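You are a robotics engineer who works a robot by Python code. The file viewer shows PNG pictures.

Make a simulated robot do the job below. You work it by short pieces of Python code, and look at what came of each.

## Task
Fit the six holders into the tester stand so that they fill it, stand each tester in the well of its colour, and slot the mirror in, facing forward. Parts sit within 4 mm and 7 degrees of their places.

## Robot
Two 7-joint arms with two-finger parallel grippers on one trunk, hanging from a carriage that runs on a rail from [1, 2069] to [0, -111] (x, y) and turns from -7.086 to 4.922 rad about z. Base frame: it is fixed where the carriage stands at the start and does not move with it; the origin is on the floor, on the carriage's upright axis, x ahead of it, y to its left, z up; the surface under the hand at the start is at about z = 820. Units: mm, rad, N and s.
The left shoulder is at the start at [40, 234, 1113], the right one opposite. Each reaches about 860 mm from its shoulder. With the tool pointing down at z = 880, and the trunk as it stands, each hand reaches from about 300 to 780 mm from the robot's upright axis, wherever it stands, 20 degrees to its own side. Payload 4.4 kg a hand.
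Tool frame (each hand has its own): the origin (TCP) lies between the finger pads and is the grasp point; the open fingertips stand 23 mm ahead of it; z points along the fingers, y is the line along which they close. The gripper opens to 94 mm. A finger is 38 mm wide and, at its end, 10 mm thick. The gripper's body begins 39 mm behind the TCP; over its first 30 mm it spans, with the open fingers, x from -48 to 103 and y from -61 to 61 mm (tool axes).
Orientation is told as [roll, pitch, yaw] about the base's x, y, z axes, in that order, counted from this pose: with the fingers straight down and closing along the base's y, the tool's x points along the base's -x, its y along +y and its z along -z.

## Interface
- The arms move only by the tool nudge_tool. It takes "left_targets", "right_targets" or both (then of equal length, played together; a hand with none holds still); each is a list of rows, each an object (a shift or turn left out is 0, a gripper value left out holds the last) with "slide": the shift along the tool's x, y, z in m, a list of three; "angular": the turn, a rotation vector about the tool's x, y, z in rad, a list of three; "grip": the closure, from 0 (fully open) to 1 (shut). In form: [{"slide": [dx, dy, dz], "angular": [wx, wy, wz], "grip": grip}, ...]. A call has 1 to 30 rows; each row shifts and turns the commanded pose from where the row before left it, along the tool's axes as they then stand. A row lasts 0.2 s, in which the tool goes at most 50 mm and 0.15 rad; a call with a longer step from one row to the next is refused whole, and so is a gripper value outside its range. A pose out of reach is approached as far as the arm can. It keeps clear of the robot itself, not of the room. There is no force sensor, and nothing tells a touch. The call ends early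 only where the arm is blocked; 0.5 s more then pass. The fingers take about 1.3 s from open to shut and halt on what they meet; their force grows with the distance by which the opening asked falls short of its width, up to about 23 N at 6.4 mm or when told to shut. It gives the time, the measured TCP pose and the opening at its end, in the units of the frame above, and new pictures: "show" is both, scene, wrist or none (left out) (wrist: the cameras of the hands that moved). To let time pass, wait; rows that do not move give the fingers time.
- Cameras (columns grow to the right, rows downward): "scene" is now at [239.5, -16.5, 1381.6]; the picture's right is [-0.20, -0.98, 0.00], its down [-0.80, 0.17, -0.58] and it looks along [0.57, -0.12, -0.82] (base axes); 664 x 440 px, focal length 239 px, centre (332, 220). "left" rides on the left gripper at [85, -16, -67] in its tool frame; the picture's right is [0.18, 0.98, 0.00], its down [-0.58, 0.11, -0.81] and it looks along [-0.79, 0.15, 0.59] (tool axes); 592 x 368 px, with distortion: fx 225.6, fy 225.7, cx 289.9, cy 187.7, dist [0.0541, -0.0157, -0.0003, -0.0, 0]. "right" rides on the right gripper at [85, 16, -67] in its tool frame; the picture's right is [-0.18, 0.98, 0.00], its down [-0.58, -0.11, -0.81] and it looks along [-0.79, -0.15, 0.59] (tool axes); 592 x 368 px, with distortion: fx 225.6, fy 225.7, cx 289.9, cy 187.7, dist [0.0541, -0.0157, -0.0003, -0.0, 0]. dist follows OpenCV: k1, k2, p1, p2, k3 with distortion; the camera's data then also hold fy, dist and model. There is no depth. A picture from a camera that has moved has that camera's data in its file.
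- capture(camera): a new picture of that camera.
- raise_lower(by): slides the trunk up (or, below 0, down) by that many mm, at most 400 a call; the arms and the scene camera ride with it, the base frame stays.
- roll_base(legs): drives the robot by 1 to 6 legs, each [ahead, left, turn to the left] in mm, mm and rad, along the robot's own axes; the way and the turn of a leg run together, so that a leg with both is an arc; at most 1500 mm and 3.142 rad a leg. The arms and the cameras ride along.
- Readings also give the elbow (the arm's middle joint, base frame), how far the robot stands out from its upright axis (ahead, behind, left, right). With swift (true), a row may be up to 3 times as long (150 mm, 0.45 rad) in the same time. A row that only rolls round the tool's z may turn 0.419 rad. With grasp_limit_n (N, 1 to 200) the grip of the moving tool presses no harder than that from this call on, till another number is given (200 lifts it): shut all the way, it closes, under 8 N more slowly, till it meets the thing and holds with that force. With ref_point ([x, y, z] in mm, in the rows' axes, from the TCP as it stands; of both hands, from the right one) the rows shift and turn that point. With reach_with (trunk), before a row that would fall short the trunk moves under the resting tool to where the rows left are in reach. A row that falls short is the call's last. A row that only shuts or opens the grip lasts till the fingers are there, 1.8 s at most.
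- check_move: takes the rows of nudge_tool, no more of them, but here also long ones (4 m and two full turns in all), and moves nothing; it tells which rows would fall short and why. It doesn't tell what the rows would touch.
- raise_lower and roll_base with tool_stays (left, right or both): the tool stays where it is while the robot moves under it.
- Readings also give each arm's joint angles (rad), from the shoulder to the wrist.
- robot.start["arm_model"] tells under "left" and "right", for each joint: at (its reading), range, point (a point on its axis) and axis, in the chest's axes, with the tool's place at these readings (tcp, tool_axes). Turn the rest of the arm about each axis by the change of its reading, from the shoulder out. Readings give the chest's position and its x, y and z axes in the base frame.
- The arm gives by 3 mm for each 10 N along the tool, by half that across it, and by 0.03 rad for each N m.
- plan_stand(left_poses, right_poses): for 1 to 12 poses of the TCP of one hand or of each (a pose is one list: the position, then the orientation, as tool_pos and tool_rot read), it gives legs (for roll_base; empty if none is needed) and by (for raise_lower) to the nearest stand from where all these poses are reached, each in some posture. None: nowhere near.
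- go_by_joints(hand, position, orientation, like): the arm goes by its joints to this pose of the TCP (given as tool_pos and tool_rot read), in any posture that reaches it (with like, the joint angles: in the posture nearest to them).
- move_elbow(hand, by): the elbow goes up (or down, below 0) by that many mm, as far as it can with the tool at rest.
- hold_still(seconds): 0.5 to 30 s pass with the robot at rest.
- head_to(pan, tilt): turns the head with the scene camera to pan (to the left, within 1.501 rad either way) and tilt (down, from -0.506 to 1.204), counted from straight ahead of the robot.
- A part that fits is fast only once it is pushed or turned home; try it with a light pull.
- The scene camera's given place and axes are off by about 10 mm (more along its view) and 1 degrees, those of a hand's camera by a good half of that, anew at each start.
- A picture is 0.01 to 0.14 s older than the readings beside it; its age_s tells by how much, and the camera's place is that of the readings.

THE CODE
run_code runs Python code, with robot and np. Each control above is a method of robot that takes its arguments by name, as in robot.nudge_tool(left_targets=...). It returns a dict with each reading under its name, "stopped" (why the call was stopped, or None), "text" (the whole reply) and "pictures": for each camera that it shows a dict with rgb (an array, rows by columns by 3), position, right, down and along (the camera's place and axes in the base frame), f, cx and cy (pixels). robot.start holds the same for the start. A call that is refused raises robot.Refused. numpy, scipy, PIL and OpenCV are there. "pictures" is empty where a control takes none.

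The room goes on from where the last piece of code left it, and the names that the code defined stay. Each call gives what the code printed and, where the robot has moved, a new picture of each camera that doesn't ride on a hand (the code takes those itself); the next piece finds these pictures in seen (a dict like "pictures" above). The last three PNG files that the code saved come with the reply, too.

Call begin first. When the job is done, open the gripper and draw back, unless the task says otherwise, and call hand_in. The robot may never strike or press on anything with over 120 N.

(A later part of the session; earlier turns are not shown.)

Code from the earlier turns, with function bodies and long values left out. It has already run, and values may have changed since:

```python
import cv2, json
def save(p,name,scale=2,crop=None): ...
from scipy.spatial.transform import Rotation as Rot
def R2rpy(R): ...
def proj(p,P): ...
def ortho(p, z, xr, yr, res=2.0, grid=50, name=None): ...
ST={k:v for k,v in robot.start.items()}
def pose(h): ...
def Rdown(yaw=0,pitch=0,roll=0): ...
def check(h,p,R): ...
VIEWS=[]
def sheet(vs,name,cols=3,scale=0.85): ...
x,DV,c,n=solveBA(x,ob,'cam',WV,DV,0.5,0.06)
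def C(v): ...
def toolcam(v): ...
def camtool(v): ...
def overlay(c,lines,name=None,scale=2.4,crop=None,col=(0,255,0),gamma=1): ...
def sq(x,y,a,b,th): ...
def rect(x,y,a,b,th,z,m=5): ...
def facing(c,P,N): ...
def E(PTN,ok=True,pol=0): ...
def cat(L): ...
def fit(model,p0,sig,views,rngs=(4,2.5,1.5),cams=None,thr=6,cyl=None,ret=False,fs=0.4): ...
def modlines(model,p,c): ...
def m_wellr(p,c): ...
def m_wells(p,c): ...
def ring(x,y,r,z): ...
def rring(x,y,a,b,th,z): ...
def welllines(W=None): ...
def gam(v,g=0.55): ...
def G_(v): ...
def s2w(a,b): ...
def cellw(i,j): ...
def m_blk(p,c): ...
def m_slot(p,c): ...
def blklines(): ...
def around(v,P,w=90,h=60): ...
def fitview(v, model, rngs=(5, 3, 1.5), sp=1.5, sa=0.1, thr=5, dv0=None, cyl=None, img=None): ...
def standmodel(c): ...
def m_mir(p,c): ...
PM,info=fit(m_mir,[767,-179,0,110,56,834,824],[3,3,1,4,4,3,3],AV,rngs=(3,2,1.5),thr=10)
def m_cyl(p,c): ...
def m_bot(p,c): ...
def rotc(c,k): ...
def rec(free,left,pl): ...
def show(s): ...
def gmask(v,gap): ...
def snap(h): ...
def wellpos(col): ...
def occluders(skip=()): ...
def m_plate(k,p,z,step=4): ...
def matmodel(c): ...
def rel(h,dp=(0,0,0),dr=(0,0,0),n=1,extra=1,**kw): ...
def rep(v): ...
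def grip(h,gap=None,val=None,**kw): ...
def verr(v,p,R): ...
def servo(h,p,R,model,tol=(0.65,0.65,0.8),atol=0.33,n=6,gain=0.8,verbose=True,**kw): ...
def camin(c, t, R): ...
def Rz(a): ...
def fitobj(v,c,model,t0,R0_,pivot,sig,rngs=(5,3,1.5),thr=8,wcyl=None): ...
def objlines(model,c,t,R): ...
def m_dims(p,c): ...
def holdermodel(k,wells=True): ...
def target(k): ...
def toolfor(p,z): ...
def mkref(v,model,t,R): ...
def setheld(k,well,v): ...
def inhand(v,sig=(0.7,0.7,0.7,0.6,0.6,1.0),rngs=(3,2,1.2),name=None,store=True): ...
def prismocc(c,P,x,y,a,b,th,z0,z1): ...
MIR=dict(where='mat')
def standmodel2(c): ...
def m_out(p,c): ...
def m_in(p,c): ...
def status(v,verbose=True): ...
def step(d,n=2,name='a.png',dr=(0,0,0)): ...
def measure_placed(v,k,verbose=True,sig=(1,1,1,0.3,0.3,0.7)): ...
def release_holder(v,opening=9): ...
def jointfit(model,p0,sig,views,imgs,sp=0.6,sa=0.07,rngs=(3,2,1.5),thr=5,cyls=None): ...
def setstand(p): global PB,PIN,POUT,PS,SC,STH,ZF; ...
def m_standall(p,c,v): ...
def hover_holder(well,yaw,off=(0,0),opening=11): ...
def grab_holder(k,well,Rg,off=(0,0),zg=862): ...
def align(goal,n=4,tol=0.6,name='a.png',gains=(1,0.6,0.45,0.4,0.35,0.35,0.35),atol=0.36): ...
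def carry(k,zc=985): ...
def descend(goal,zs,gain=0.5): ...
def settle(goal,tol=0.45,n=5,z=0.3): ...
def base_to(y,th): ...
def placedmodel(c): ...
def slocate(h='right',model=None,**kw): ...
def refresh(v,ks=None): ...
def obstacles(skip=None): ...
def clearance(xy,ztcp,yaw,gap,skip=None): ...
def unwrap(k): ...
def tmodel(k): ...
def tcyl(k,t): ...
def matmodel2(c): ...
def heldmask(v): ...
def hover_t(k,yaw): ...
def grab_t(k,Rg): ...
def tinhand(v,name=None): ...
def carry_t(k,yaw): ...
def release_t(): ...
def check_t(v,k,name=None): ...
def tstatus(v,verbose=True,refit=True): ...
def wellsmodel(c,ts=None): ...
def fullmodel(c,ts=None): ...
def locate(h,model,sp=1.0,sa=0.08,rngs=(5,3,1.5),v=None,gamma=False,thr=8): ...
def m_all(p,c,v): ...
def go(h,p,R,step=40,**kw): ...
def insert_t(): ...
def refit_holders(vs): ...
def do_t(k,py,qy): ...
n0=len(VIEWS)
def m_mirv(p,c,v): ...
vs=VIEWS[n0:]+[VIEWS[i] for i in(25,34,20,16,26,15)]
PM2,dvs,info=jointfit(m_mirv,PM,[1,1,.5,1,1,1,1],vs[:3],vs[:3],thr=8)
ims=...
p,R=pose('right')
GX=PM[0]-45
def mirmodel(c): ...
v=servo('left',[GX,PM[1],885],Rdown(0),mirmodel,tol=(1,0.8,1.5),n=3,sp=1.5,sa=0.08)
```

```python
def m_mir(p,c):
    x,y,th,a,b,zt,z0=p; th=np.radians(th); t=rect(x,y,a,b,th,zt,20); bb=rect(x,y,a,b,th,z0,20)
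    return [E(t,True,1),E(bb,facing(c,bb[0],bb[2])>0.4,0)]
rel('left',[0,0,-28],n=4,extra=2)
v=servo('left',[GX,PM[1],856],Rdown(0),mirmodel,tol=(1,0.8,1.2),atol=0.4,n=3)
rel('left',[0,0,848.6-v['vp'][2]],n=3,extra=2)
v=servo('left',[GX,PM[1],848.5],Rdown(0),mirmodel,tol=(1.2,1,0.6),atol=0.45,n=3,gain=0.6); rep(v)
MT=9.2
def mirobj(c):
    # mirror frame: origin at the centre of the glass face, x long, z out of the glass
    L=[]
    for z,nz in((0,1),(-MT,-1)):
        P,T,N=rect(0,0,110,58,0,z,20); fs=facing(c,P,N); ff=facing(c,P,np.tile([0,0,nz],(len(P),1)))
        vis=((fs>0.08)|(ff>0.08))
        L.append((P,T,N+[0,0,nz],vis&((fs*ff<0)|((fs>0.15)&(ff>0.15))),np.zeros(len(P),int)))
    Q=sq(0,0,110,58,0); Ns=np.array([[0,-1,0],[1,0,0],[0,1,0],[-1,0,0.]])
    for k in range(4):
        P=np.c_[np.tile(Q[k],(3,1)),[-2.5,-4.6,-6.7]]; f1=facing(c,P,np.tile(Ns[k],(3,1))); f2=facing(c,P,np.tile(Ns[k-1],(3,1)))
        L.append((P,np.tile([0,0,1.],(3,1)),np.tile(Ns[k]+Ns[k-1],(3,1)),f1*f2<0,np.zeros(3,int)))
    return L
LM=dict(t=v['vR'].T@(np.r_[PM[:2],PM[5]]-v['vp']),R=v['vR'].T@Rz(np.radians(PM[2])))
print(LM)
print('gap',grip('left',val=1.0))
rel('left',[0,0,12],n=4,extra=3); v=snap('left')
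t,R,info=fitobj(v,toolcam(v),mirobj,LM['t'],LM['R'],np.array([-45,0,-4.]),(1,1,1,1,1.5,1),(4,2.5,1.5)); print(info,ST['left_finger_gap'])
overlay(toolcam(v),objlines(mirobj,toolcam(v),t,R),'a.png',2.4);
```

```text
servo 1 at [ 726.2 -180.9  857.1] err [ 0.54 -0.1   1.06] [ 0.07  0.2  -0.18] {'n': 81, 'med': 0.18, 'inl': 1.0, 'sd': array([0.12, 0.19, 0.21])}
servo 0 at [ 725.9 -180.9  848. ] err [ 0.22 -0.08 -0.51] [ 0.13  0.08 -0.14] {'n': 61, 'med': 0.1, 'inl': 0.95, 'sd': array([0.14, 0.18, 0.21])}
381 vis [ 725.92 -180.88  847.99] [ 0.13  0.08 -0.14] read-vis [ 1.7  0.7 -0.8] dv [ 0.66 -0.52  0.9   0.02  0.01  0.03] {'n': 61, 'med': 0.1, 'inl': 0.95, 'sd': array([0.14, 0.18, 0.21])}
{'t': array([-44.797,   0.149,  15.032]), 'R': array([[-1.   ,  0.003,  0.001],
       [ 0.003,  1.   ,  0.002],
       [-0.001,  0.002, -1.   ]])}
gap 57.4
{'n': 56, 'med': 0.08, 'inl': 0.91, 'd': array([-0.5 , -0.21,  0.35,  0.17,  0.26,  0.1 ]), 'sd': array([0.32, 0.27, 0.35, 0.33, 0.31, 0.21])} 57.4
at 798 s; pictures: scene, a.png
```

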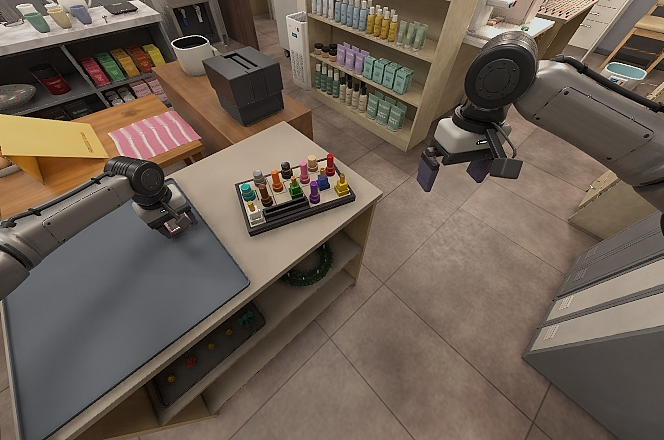

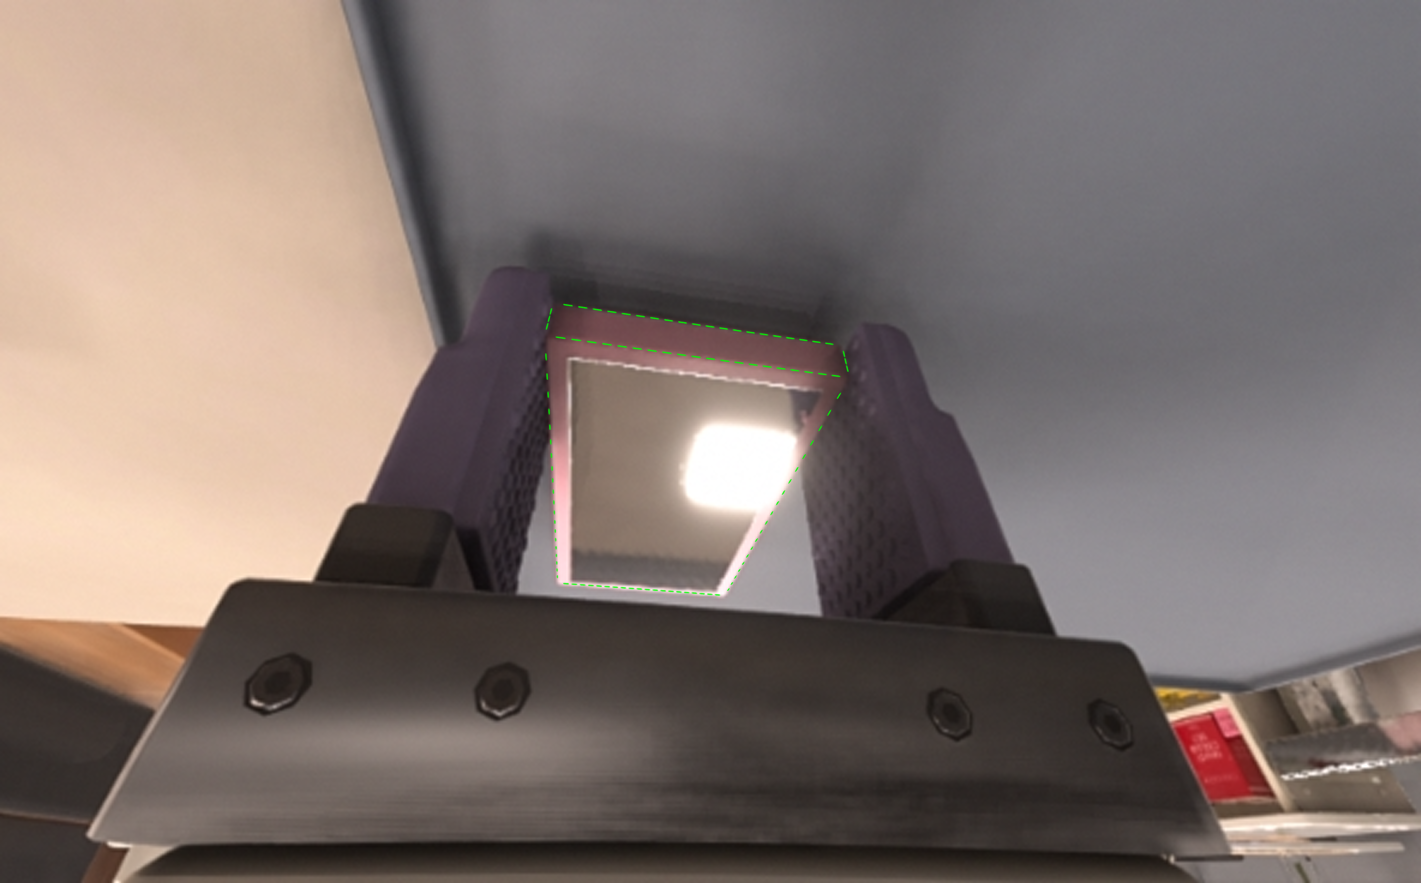

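```python
MIR['where']='hand'
p,R=pose('left'); go('left',[p[0],p[1],900],R,step=15,verbose=False); go('left',[620,-200,965],R,step=20)
base_to(-85,0)
RL=Rdown(0,0,-45)
go('left',[560,0,940],Rdown(0),step=20,verbose=False)
go('left',[560,-20,925],RL,step=20); print(ST['left_joint angles'],ST['left_elbow'])
v=snap('left'); t,R,info=fitobj(v,toolcam(v),mirobj,LM['t'],LM['R'],np.array([-45,0,-4.]),(1,1,1,1,1.5,1),(4,2.5,1.5)); print(info)
overlay(toolcam(v),objlines(mirobj,toolcam(v),t,R),'a.png',2.4)
pl,Rl=camtool(v); Mt=pl+Rl@LM['t']; MR=Rl@LM['R']; print(Mt,MR)
RMR=np.array([[-1,0,0],[0,0,1],[0,1,0.]])   # right tool axes in the mirror frame (columns)
def rpose(back): return Mt+MR@[4,-32-back,-MT/2],MR@RMR
print(np.degrees(R2rpy(rpose(0)[1])))
for b in(90,0): print(rpose(b)[0],check('right',*rpose(b))['text'])
```

```text
left at [ 619.9 -203.4  963. ] err [-0.1 -3.4 -2. ] [0. 0. 0.] gap 57.4
base [1.7, -90.0, 0.021] [] R [514.6, -389.6, 1073.2] L [591.3, 136.7, 963.9] [347.3, 352.3, 1169.0]
left at [561.4 -21.9 925.2] err [ 1.4 -1.9  0.2] [ 0.31 -0.29  0.29] gap 57.4
[1.382, 0.613, -1.497, 1.606, 1.929, -0.92, 0.792] [350.1, 343.9, 1054.9]
{'n': 52, 'med': 0.08, 'inl': 0.92, 'd': array([ 0.37, -0.33, -0.64, -0.09, -0.64,  0.09]), 'sd': array([0.34, 0.29, 0.38, 0.35, 0.36, 0.22])}
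[606.377 -30.112 915.057] [[ 1.    -0.002 -0.006]
 [ 0.006  0.708  0.706]
 [ 0.003 -0.706  0.708]]
[45.099 -0.144  0.317]
[ 610.665 -119.749  997.925] every row is in reach
[610.472 -56.002 934.397] every row is in reach
at 810 s; pictures: scene, a.png
```

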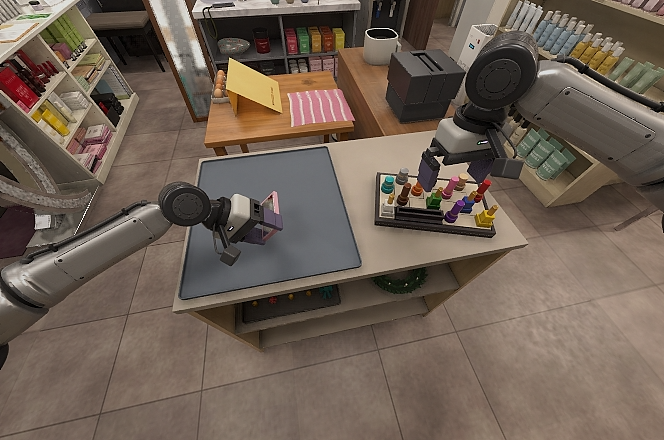

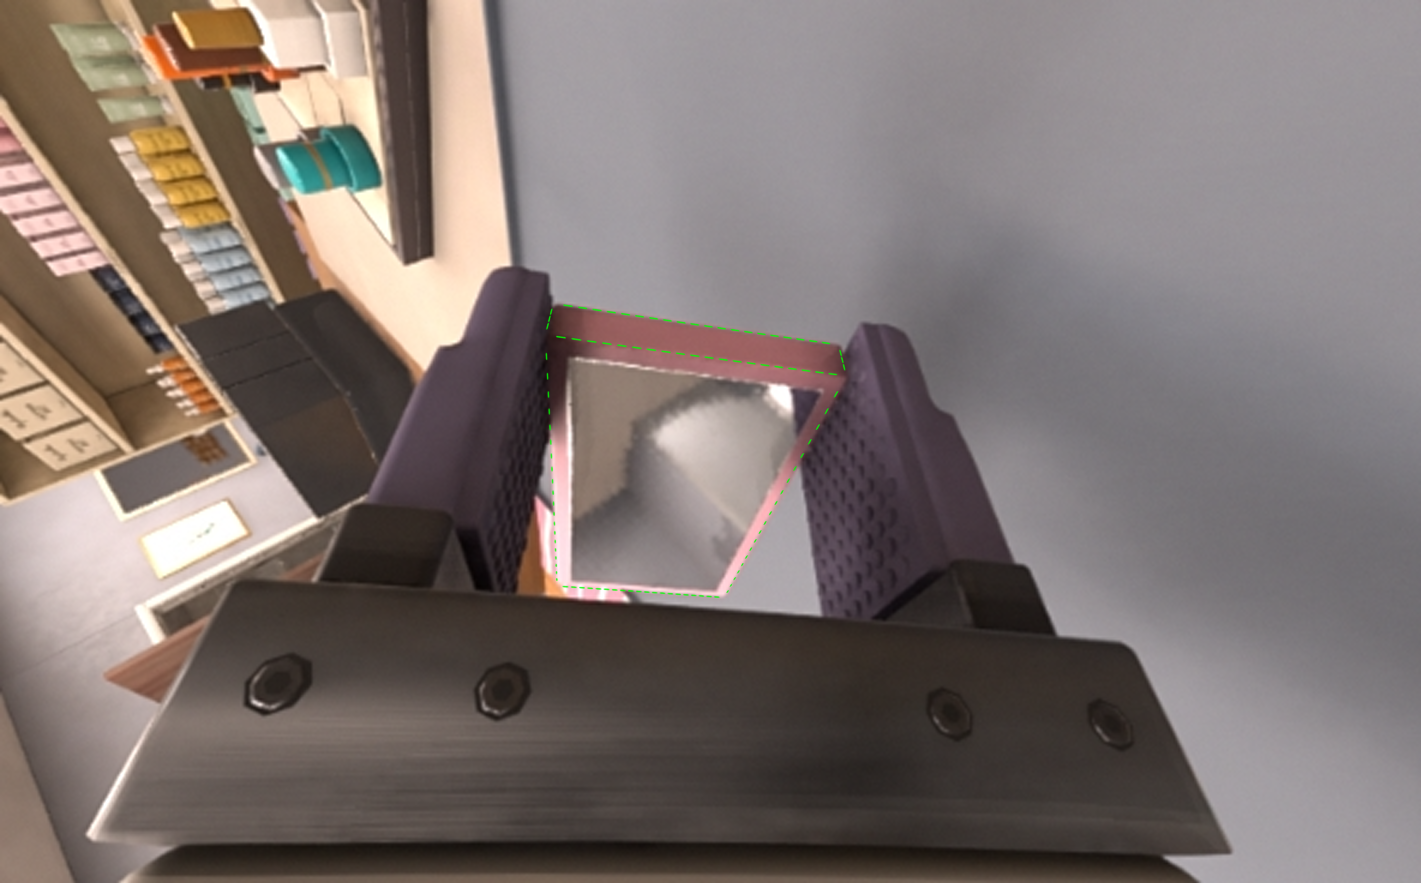

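```python
grip('right',27)
p,R=rpose(130); go('right',p,R,step=30)
p,R=rpose(50); go('right',p,R,step=15)
def rlook(name='a.png'):
    vl=snap('left'); pl,Rl=camtool(vl); Mt=pl+Rl@LM['t']; MR=Rl@LM['R']
    v=snap('right'); pr,Rr=camtool(v); t0=Rr.T@(Mt-pr); R0_=Rr.T@MR
    # hide the left fingers
    m=v['mask'].astype(np.uint8); c=C(v); g=ST['left_finger_gap']
    for s in(-1,1):
        for (z0,z1,t_,w) in[(0,24,11,20),(-32,0,17,20),(-45,-28,23,27)]:
            P=np.array([[x,s*(g/2+y),z] for x in(-w,w) for y in(0,t_) for z in(z0,z1)])@Rl.T+pl; uv=proj(c,P); uv=uv[np.isfinite(uv).all(1)]
            if s<0 and len(uv)>2: cv2.fillConvexPoly(m,cv2.convexHull(uv.round().astype(np.int32)),1)
    v['mask']=m>0
    t,R,info=fitobj(v,toolcam(v),mirobj,t0,R0_,np.zeros(3),(1.2,1.2,1.2,0.5,0.4,0.4),(4,2.5,1.5))
    print('mirror centre in right tool',t.round(2),'pred',t0.round(2),'rot',np.degrees(Rot.from_matrix(R@RMR).as_rotvec()).round(2),info)
    overlay(toolcam(v),objlines(mirobj,toolcam(v),t,R),name,2.4); save(vl,'b.png',2)
    return t,R
t,R=rlook(); print(ST['right_joint angles'],ST['right_elbow'])
```

```text
right at [ 608.9 -147.6 1023.5] err [-1.9  0.5 -2.7] [0.22 0.09 0.26] gap 26.5
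right at [610.8 -92.8 970.7] err [ 0.2 -1.4  1. ] [-0.41 -0.14 -0.2 ] gap 26.5
mirror centre in right tool [ 5.68  3.38 86.31] pred [ 4.97  5.09 85.97] rot [-0.46  0.24 -0.01] {'n': 22, 'med': 0.2, 'inl': 0.82, 'd': array([-0.71,  0.33, -1.72,  0.07, -0.01,  0.04]), 'sd': array([0.9 , 0.78, 0.29, 0.48, 0.2 , 0.39])}
[1.363, 0.44, -1.292, 1.389, 1.841, -1.103, 0.834] [391.5, -448.9, 1047.1]
at 817 s; pictures: scene, a.png, b.png
```

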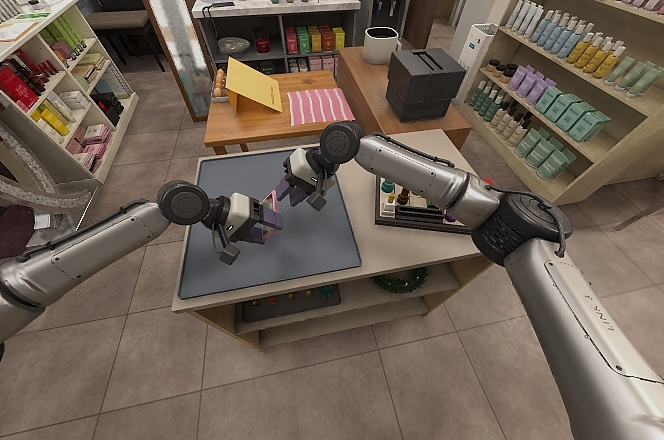

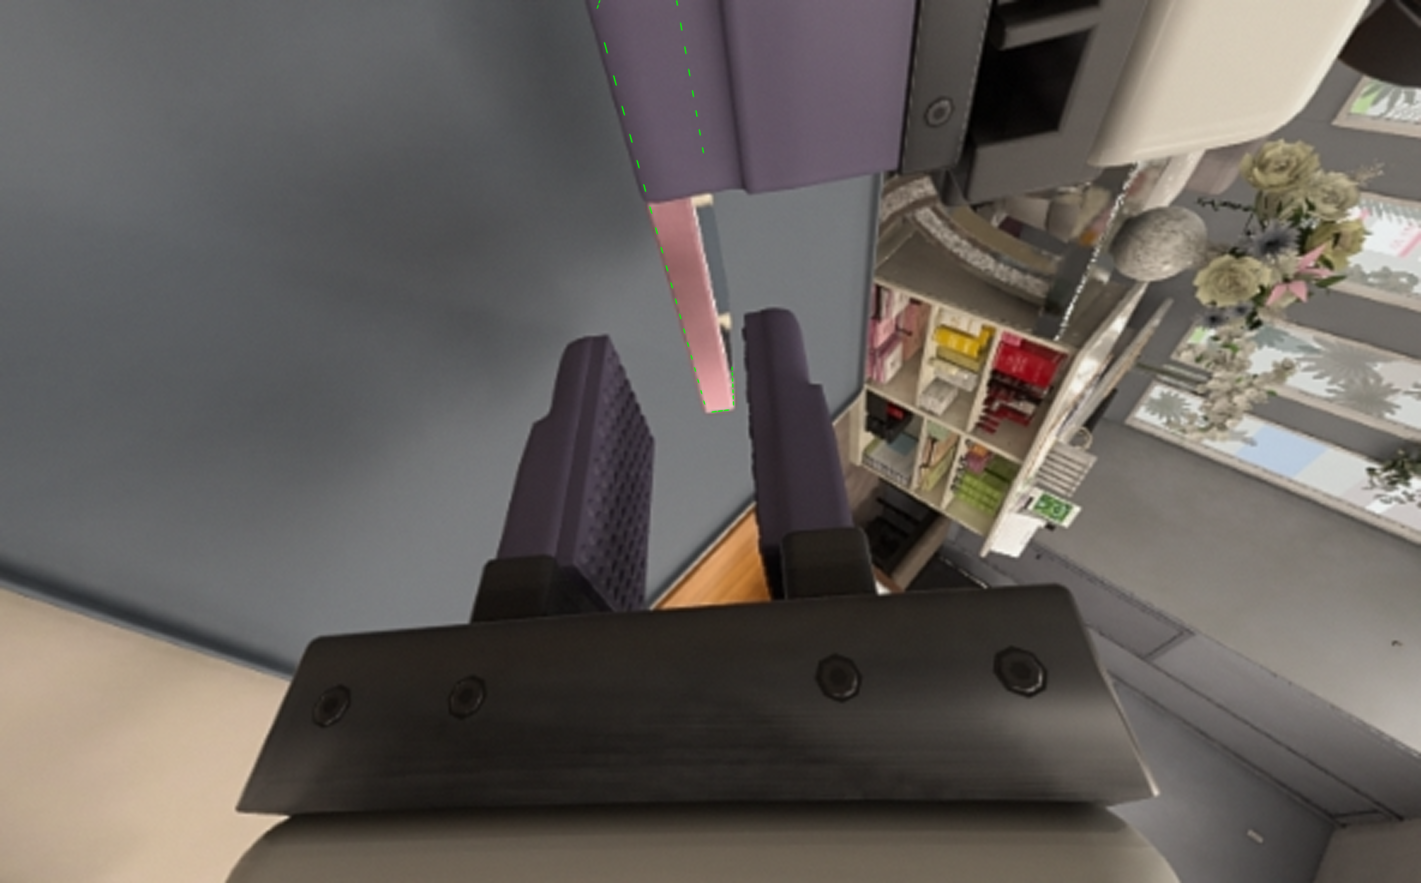

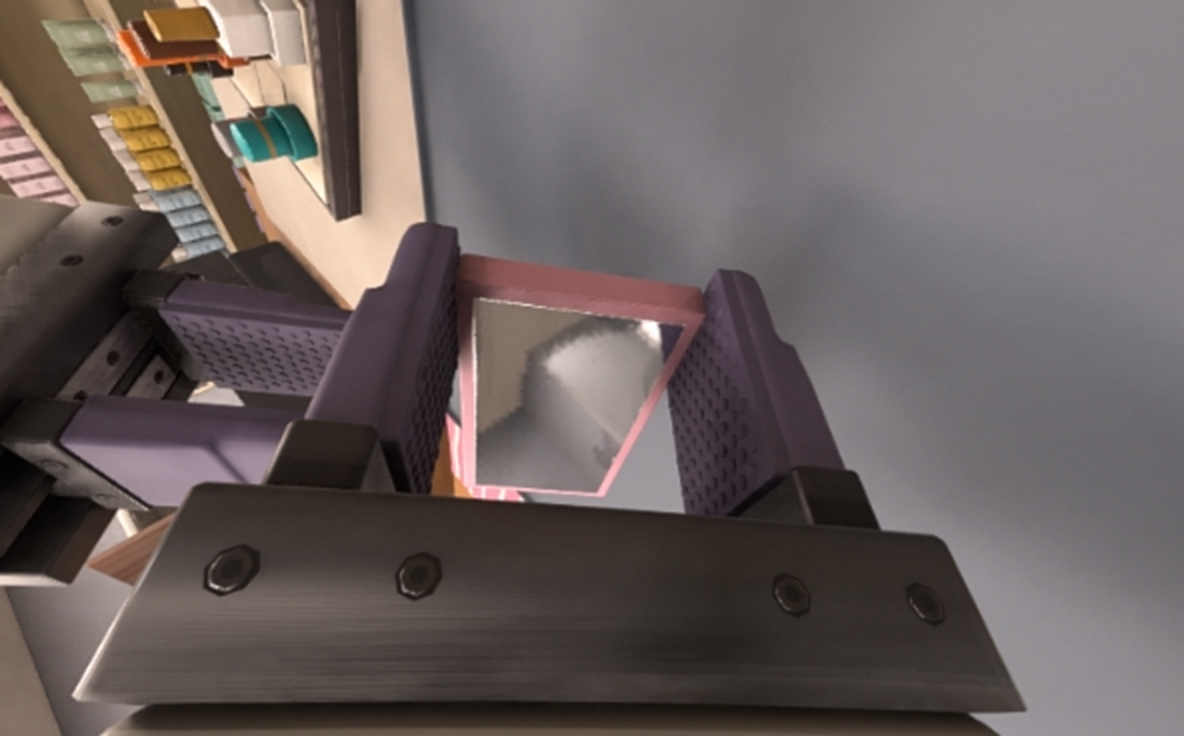

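```python
def rel_tool(h,d,w=(0,0,0),n=1,extra=2):
    R=pose(h)[1]; return rel(h,R@np.array(d,float),R@np.array(w,float),n,extra)
rel_tool('right',[0.8,-0.4,32],n=5); t,R=rlook()
rel_tool('right',[(t[0]-4.5)*0.7,(t[1]-4.0)*0.7,t[2]-38],n=4); t,R=rlook()
```

```text
mirror centre in right tool [ 4.97  3.81 53.02] pred [ 4.89  4.33 53.61] rot [-0.78  0.32 -0.41] {'n': 36, 'med': 0.21, 'inl': 0.92, 'd': array([-0.08, -0.59, -0.52,  0.36, -0.39,  0.1 ]), 'sd': array([0.99, 0.64, 0.19, 0.21, 0.17, 0.38])}
mirror centre in right tool [ 5.64  3.98 36.79] pred [ 5.56  4.67 37.29] rot [-0.78  0.25 -0.28] {'n': 27, 'med': 0.17, 'inl': 0.96, 'd': array([-0.09, -0.5 , -0.68,  0.3 , -0.34,  0.08]), 'sd': array([1.04, 0.57, 0.24, 0.27, 0.22, 0.38])}
at 820 s; pictures: scene, a.png, b.png
```

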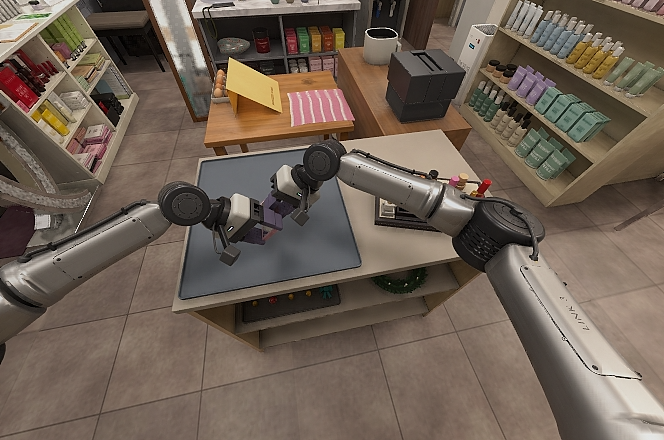

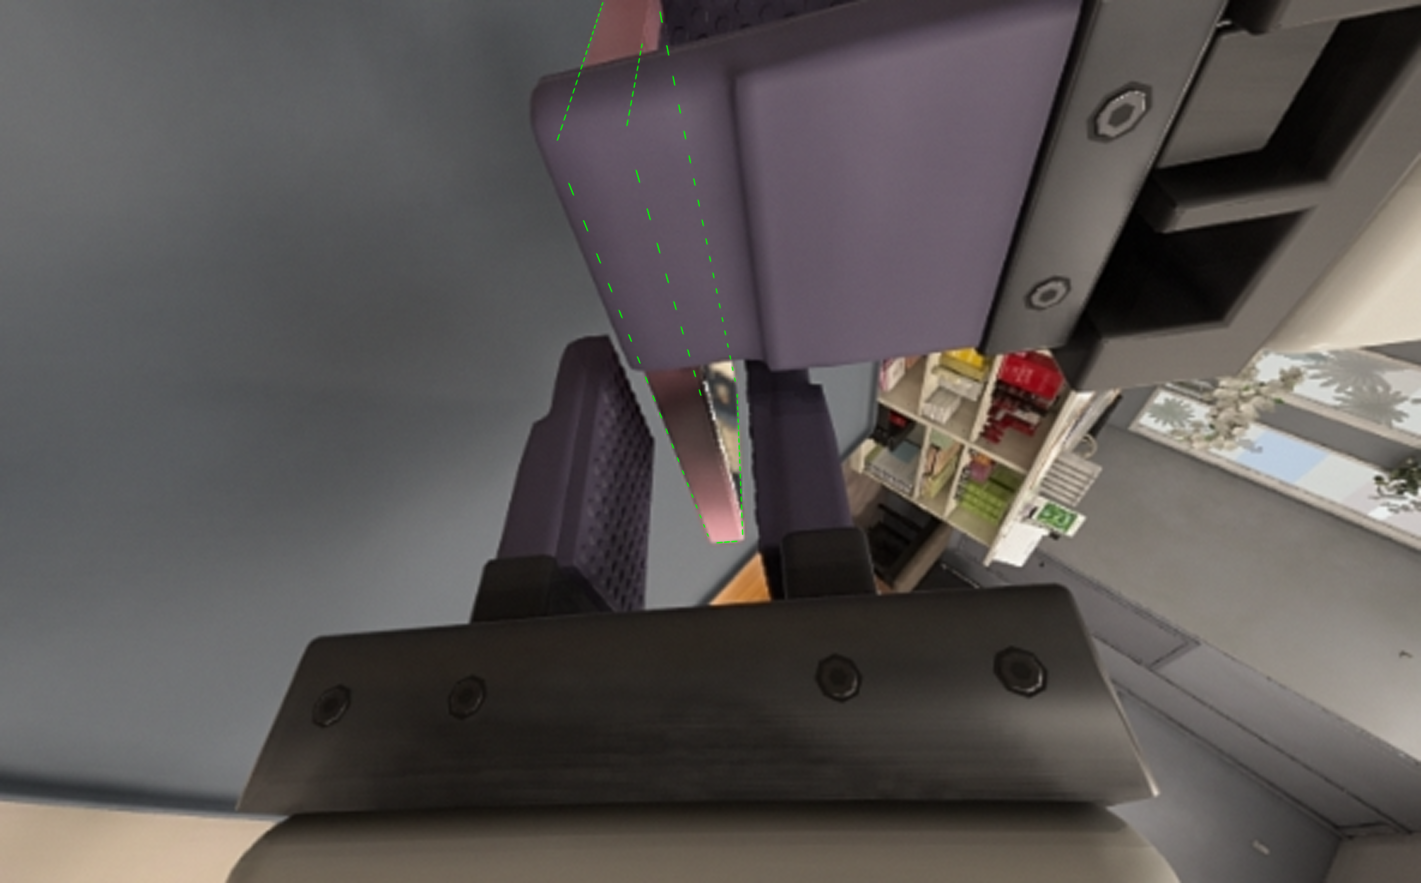

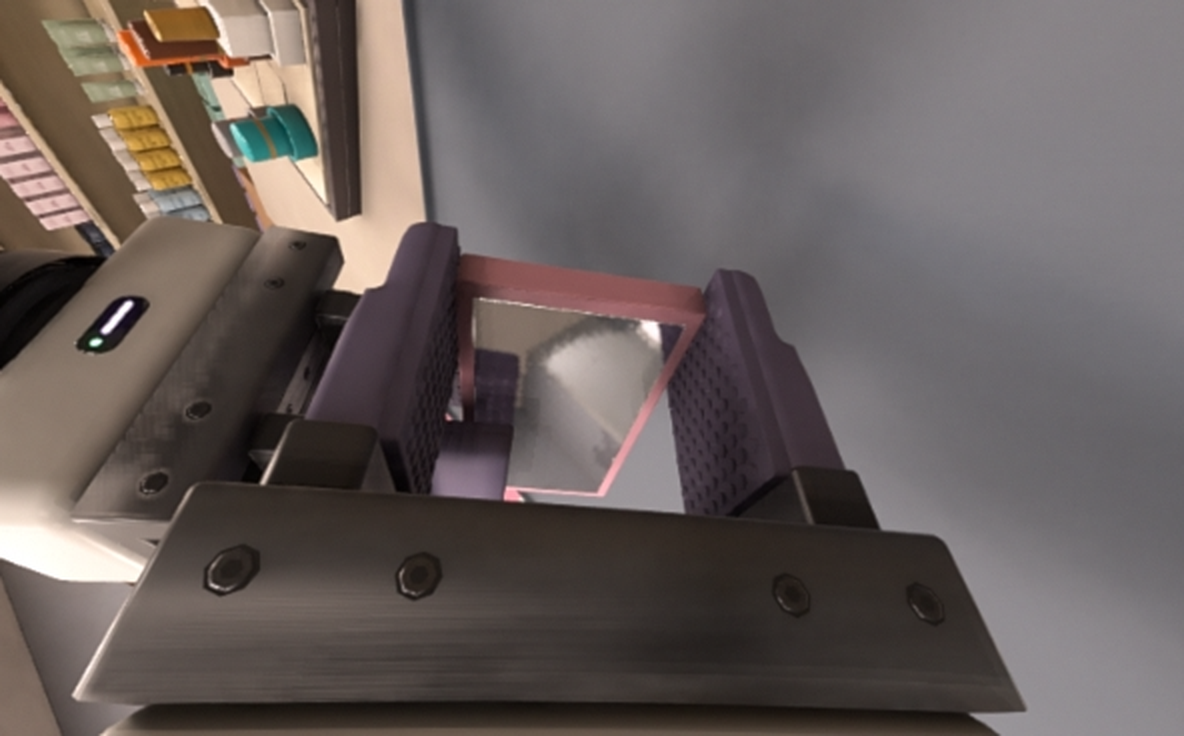

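```python
import inspect
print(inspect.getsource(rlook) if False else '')
t,R=rlook()
print(t)
print(pose('left'));print(pose('right'))
```

```text
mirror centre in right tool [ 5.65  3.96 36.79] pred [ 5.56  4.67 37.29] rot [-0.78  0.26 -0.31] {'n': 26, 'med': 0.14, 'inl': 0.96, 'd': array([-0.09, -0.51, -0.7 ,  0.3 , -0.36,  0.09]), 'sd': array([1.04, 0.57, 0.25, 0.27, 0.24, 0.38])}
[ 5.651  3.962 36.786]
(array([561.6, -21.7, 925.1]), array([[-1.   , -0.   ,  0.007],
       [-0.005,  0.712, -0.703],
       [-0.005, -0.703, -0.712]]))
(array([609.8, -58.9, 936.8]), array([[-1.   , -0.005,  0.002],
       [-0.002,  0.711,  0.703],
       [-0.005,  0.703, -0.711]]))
at 820 s; pictures: a.png, b.png
```

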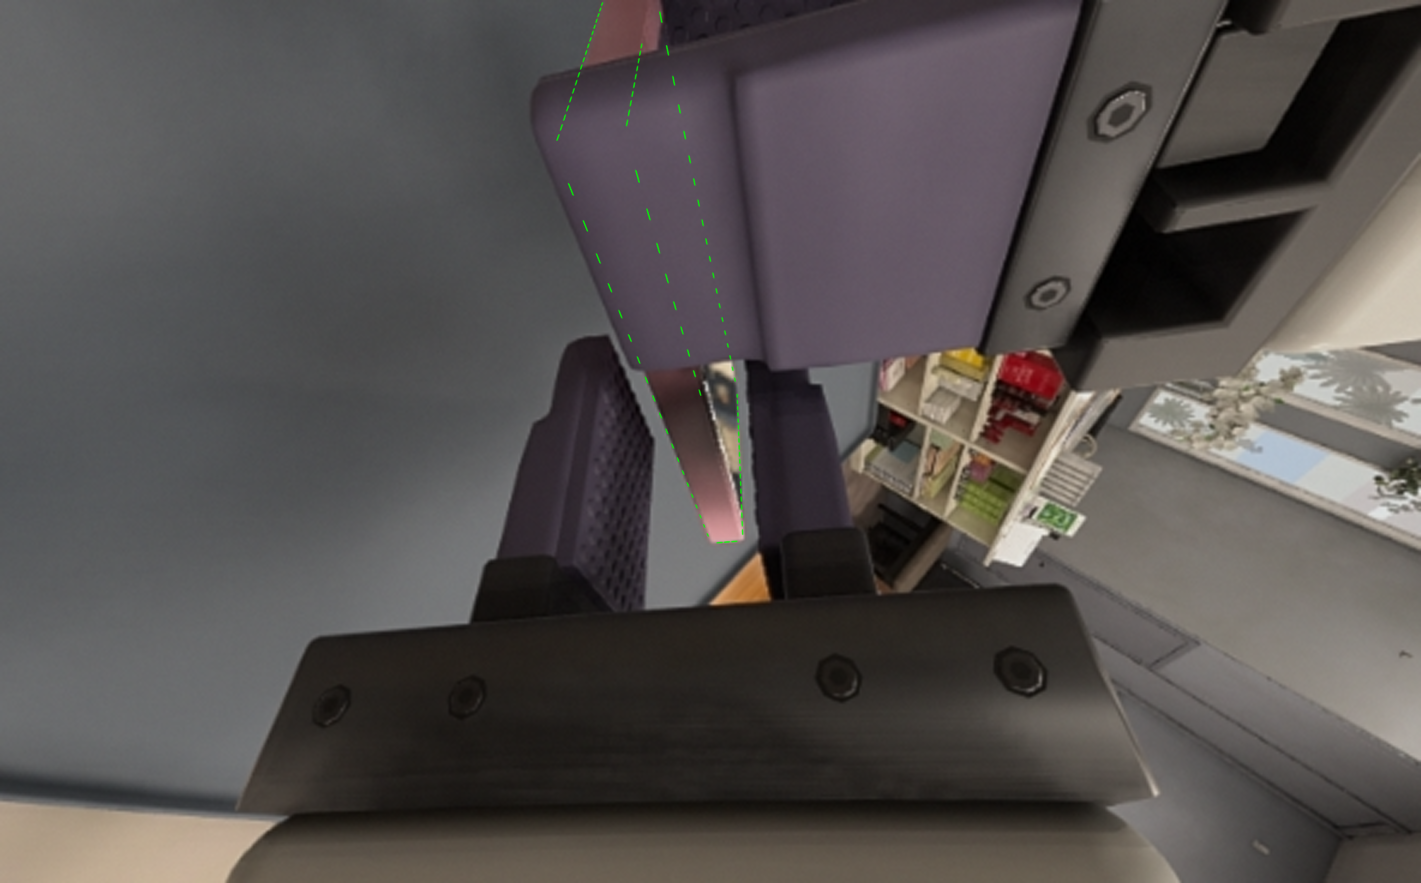

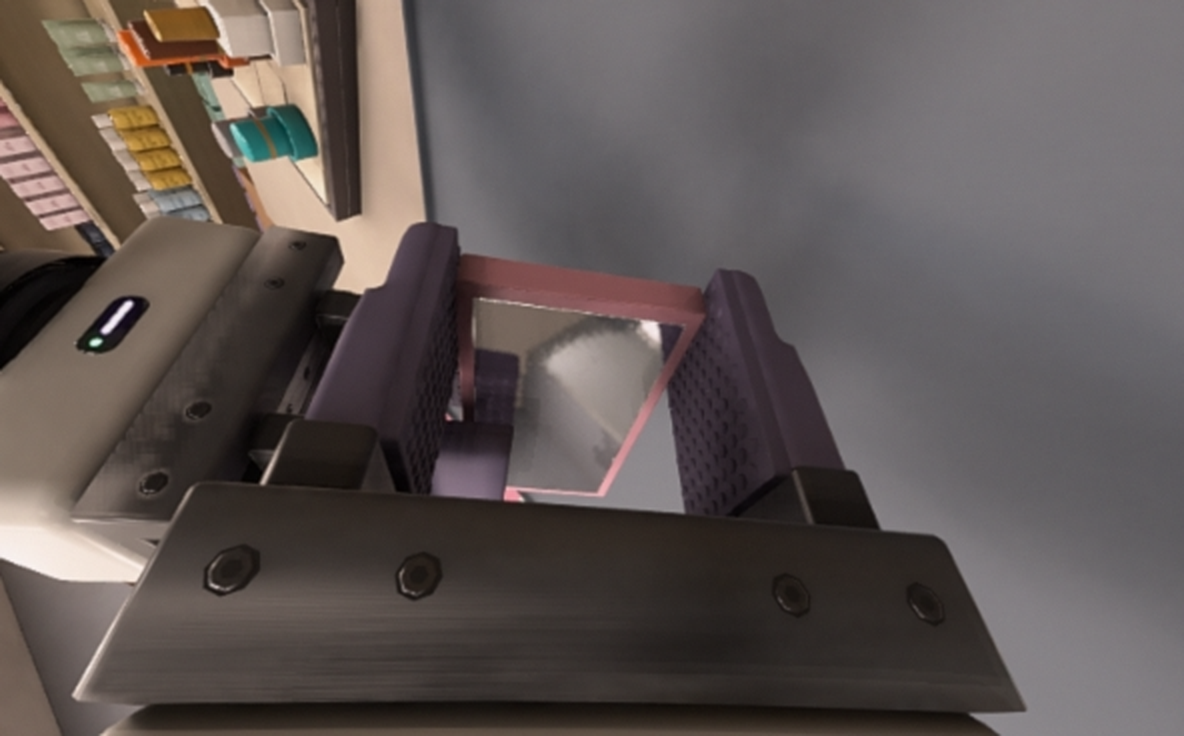

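```python
rel_tool('right',[0,0,4.2])
t,R=rlook()
```

```text
mirror centre in right tool [ 6.04  3.86 32.89] pred [ 6.32  4.68 33.31] rot [-0.59  0.32 -0.34] {'n': 28, 'med': 0.17, 'inl': 1.0, 'd': array([ 0.28, -0.43, -0.82,  0.2 , -0.4 ,  0.11]), 'sd': array([0.55, 0.43, 0.27, 0.24, 0.23, 0.37])}
at 821 s; pictures: scene, a.png, b.png
```

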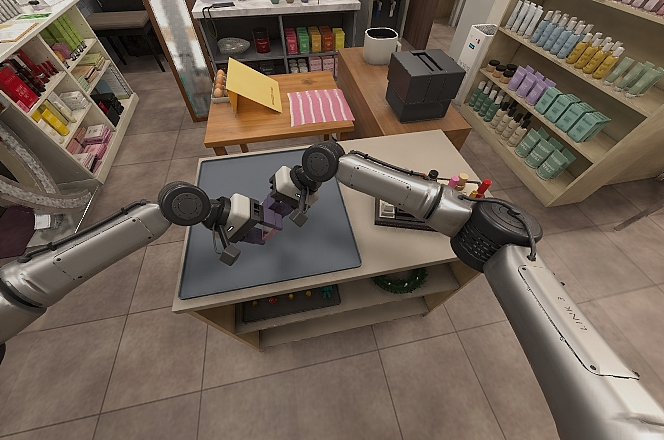

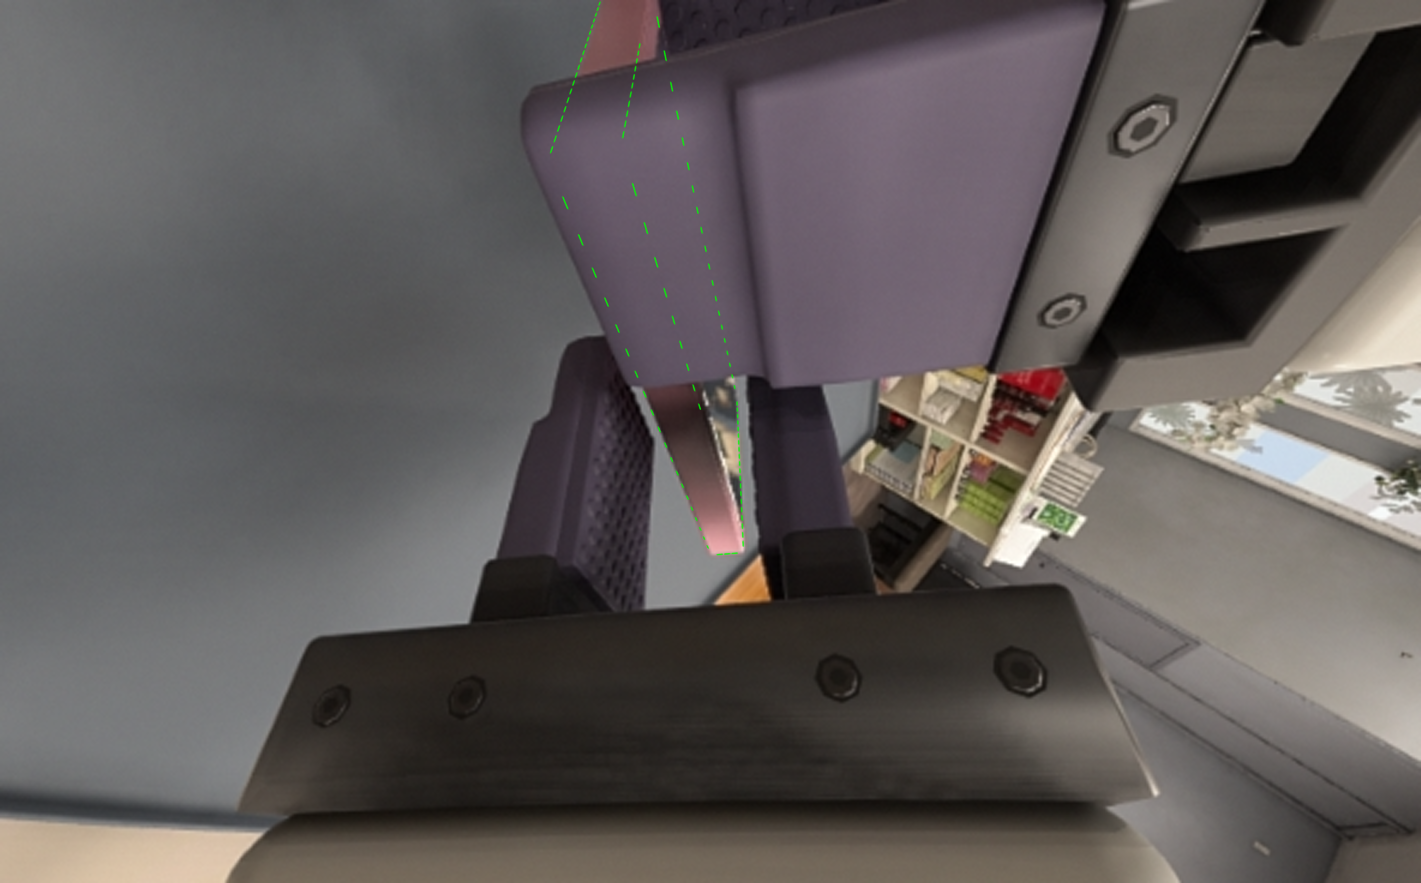

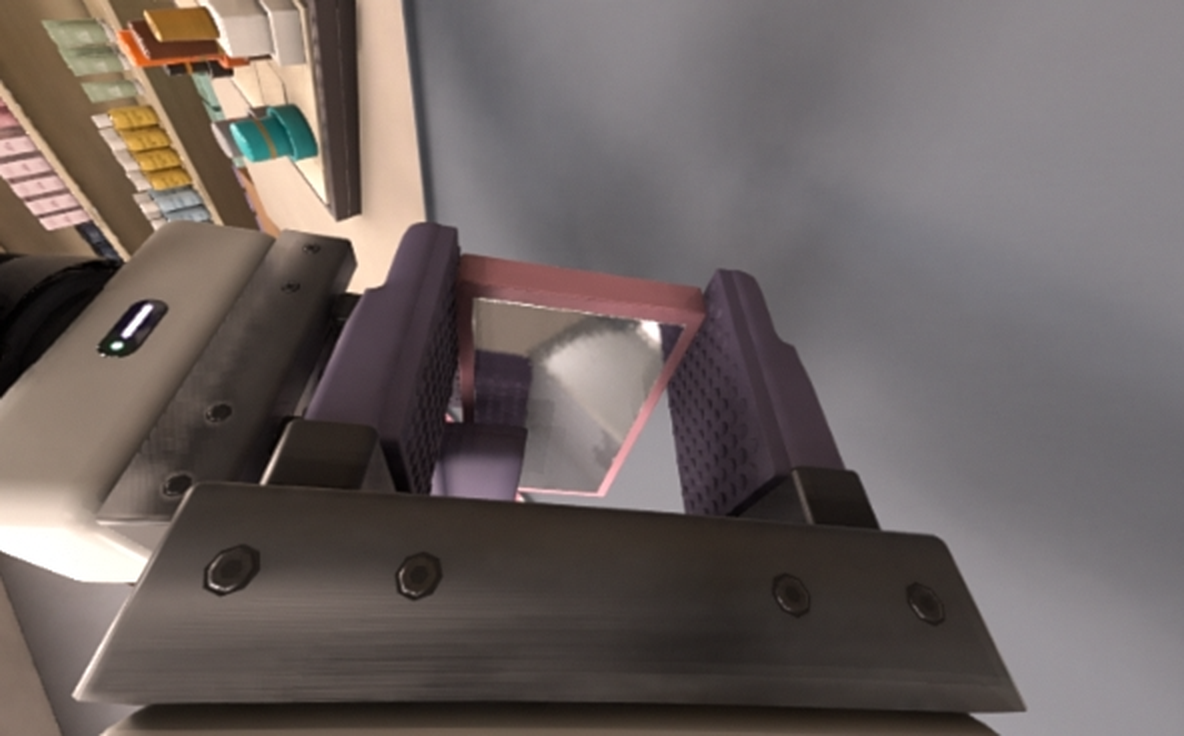

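```python
r=grip('right',val=1.0)
print(r if not isinstance(r,dict) else {k:r[k] for k in r if 'open' in k or 'grip' in k or k=='stopped'})
t,R=rlook()
print(pose('left'));print(pose('right'))
```

```text
9.5
mirror centre in right tool [ 6.12  4.75 33.33] pred [ 6.12  4.75 33.33] rot [-0.28  0.21  0.06] {'n': 1, 'inl': 0}
(array([561.6, -21.6, 925. ]), array([[-1.   , -0.   ,  0.007],
       [-0.005,  0.712, -0.703],
       [-0.005, -0.703, -0.712]]))
(array([611.9, -57. , 934.6]), array([[-1.   , -0.005,  0.002],
       [-0.002,  0.709,  0.705],
       [-0.005,  0.705, -0.709]]))
at 822 s; pictures: scene, a.png, b.png
```

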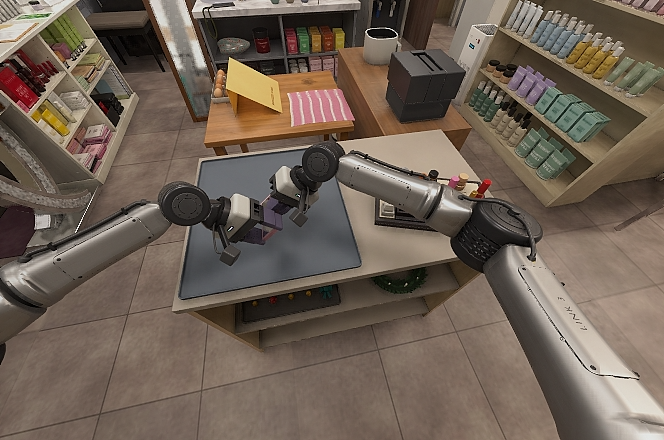

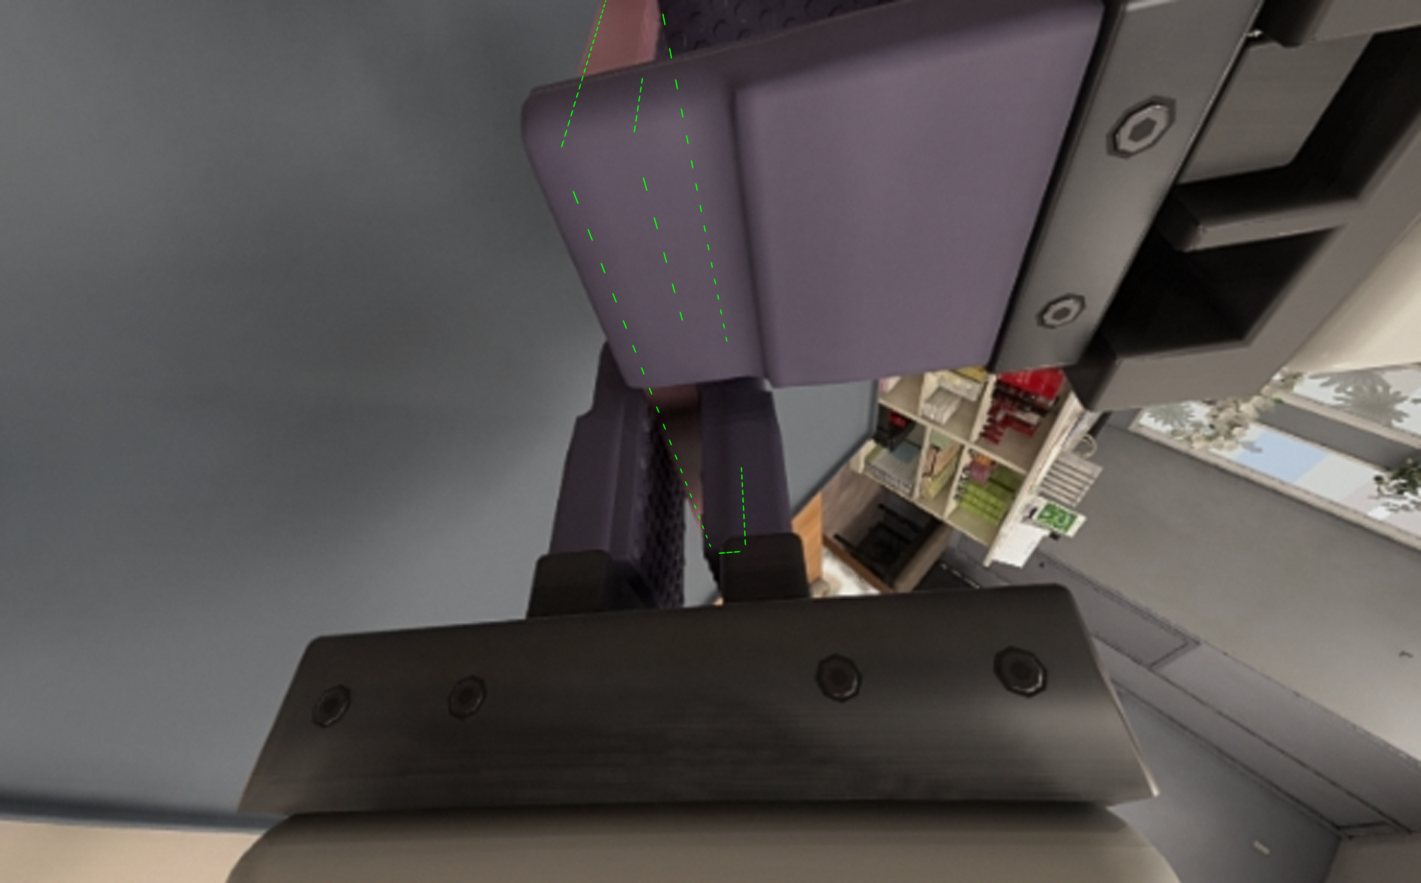

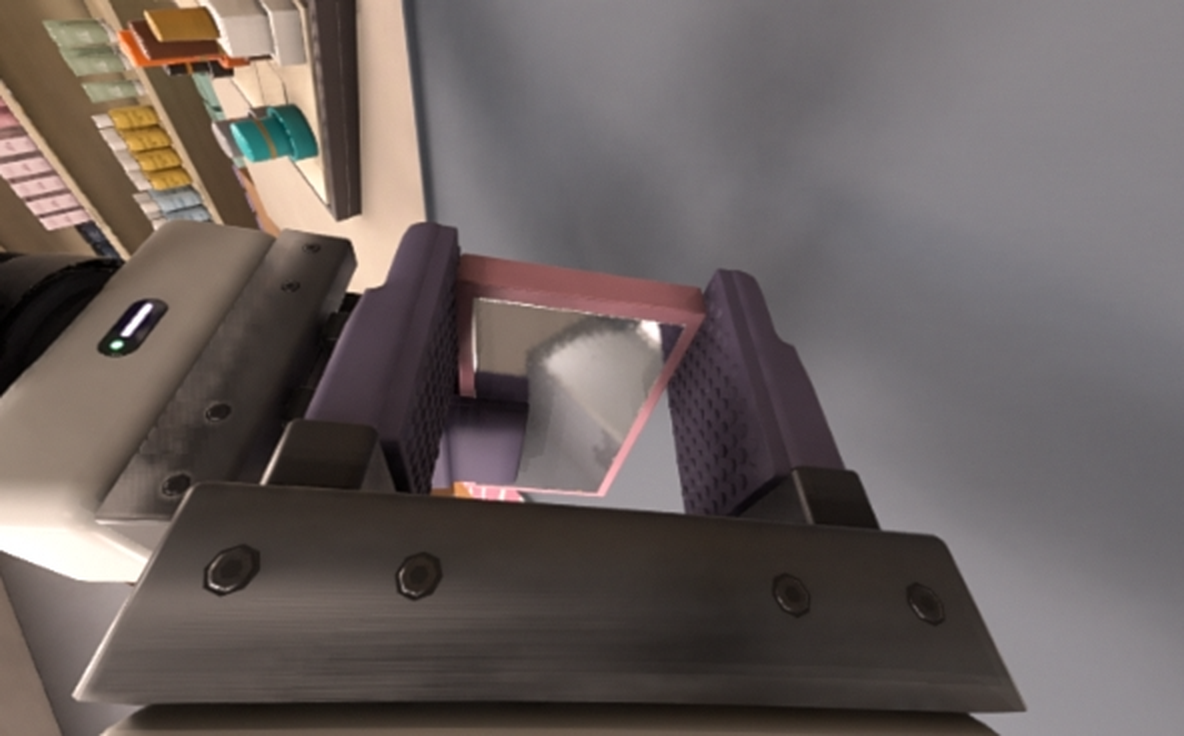

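```python
print(grip('left',68))
vl=snap('left'); vr=snap('right')
from PIL import Image
Image.fromarray(np.hstack([vl['rgb'],vr['rgb']])).resize((1776,552)).save('a.png')
rel_tool('left',[0,0,-15])
rel_tool('left',[0,0,-45])
vl=snap('left'); vr=snap('right')
Image.fromarray(np.hstack([vl['rgb'],vr['rgb']])).resize((1776,552)).save('b.png')
print(pose('left'));print(pose('right'))
```

```text
68.1
(array([562.2,  20.8, 970.3]), array([[-1.   , -0.   ,  0.007],
       [-0.005,  0.712, -0.703],
       [-0.005, -0.703, -0.712]]))
(array([612.1, -56.6, 934.5]), array([[-1.   , -0.005,  0.002],
       [-0.002,  0.709,  0.705],
       [-0.005,  0.705, -0.709]]))
at 825 s; pictures: scene, a.png, b.png
```

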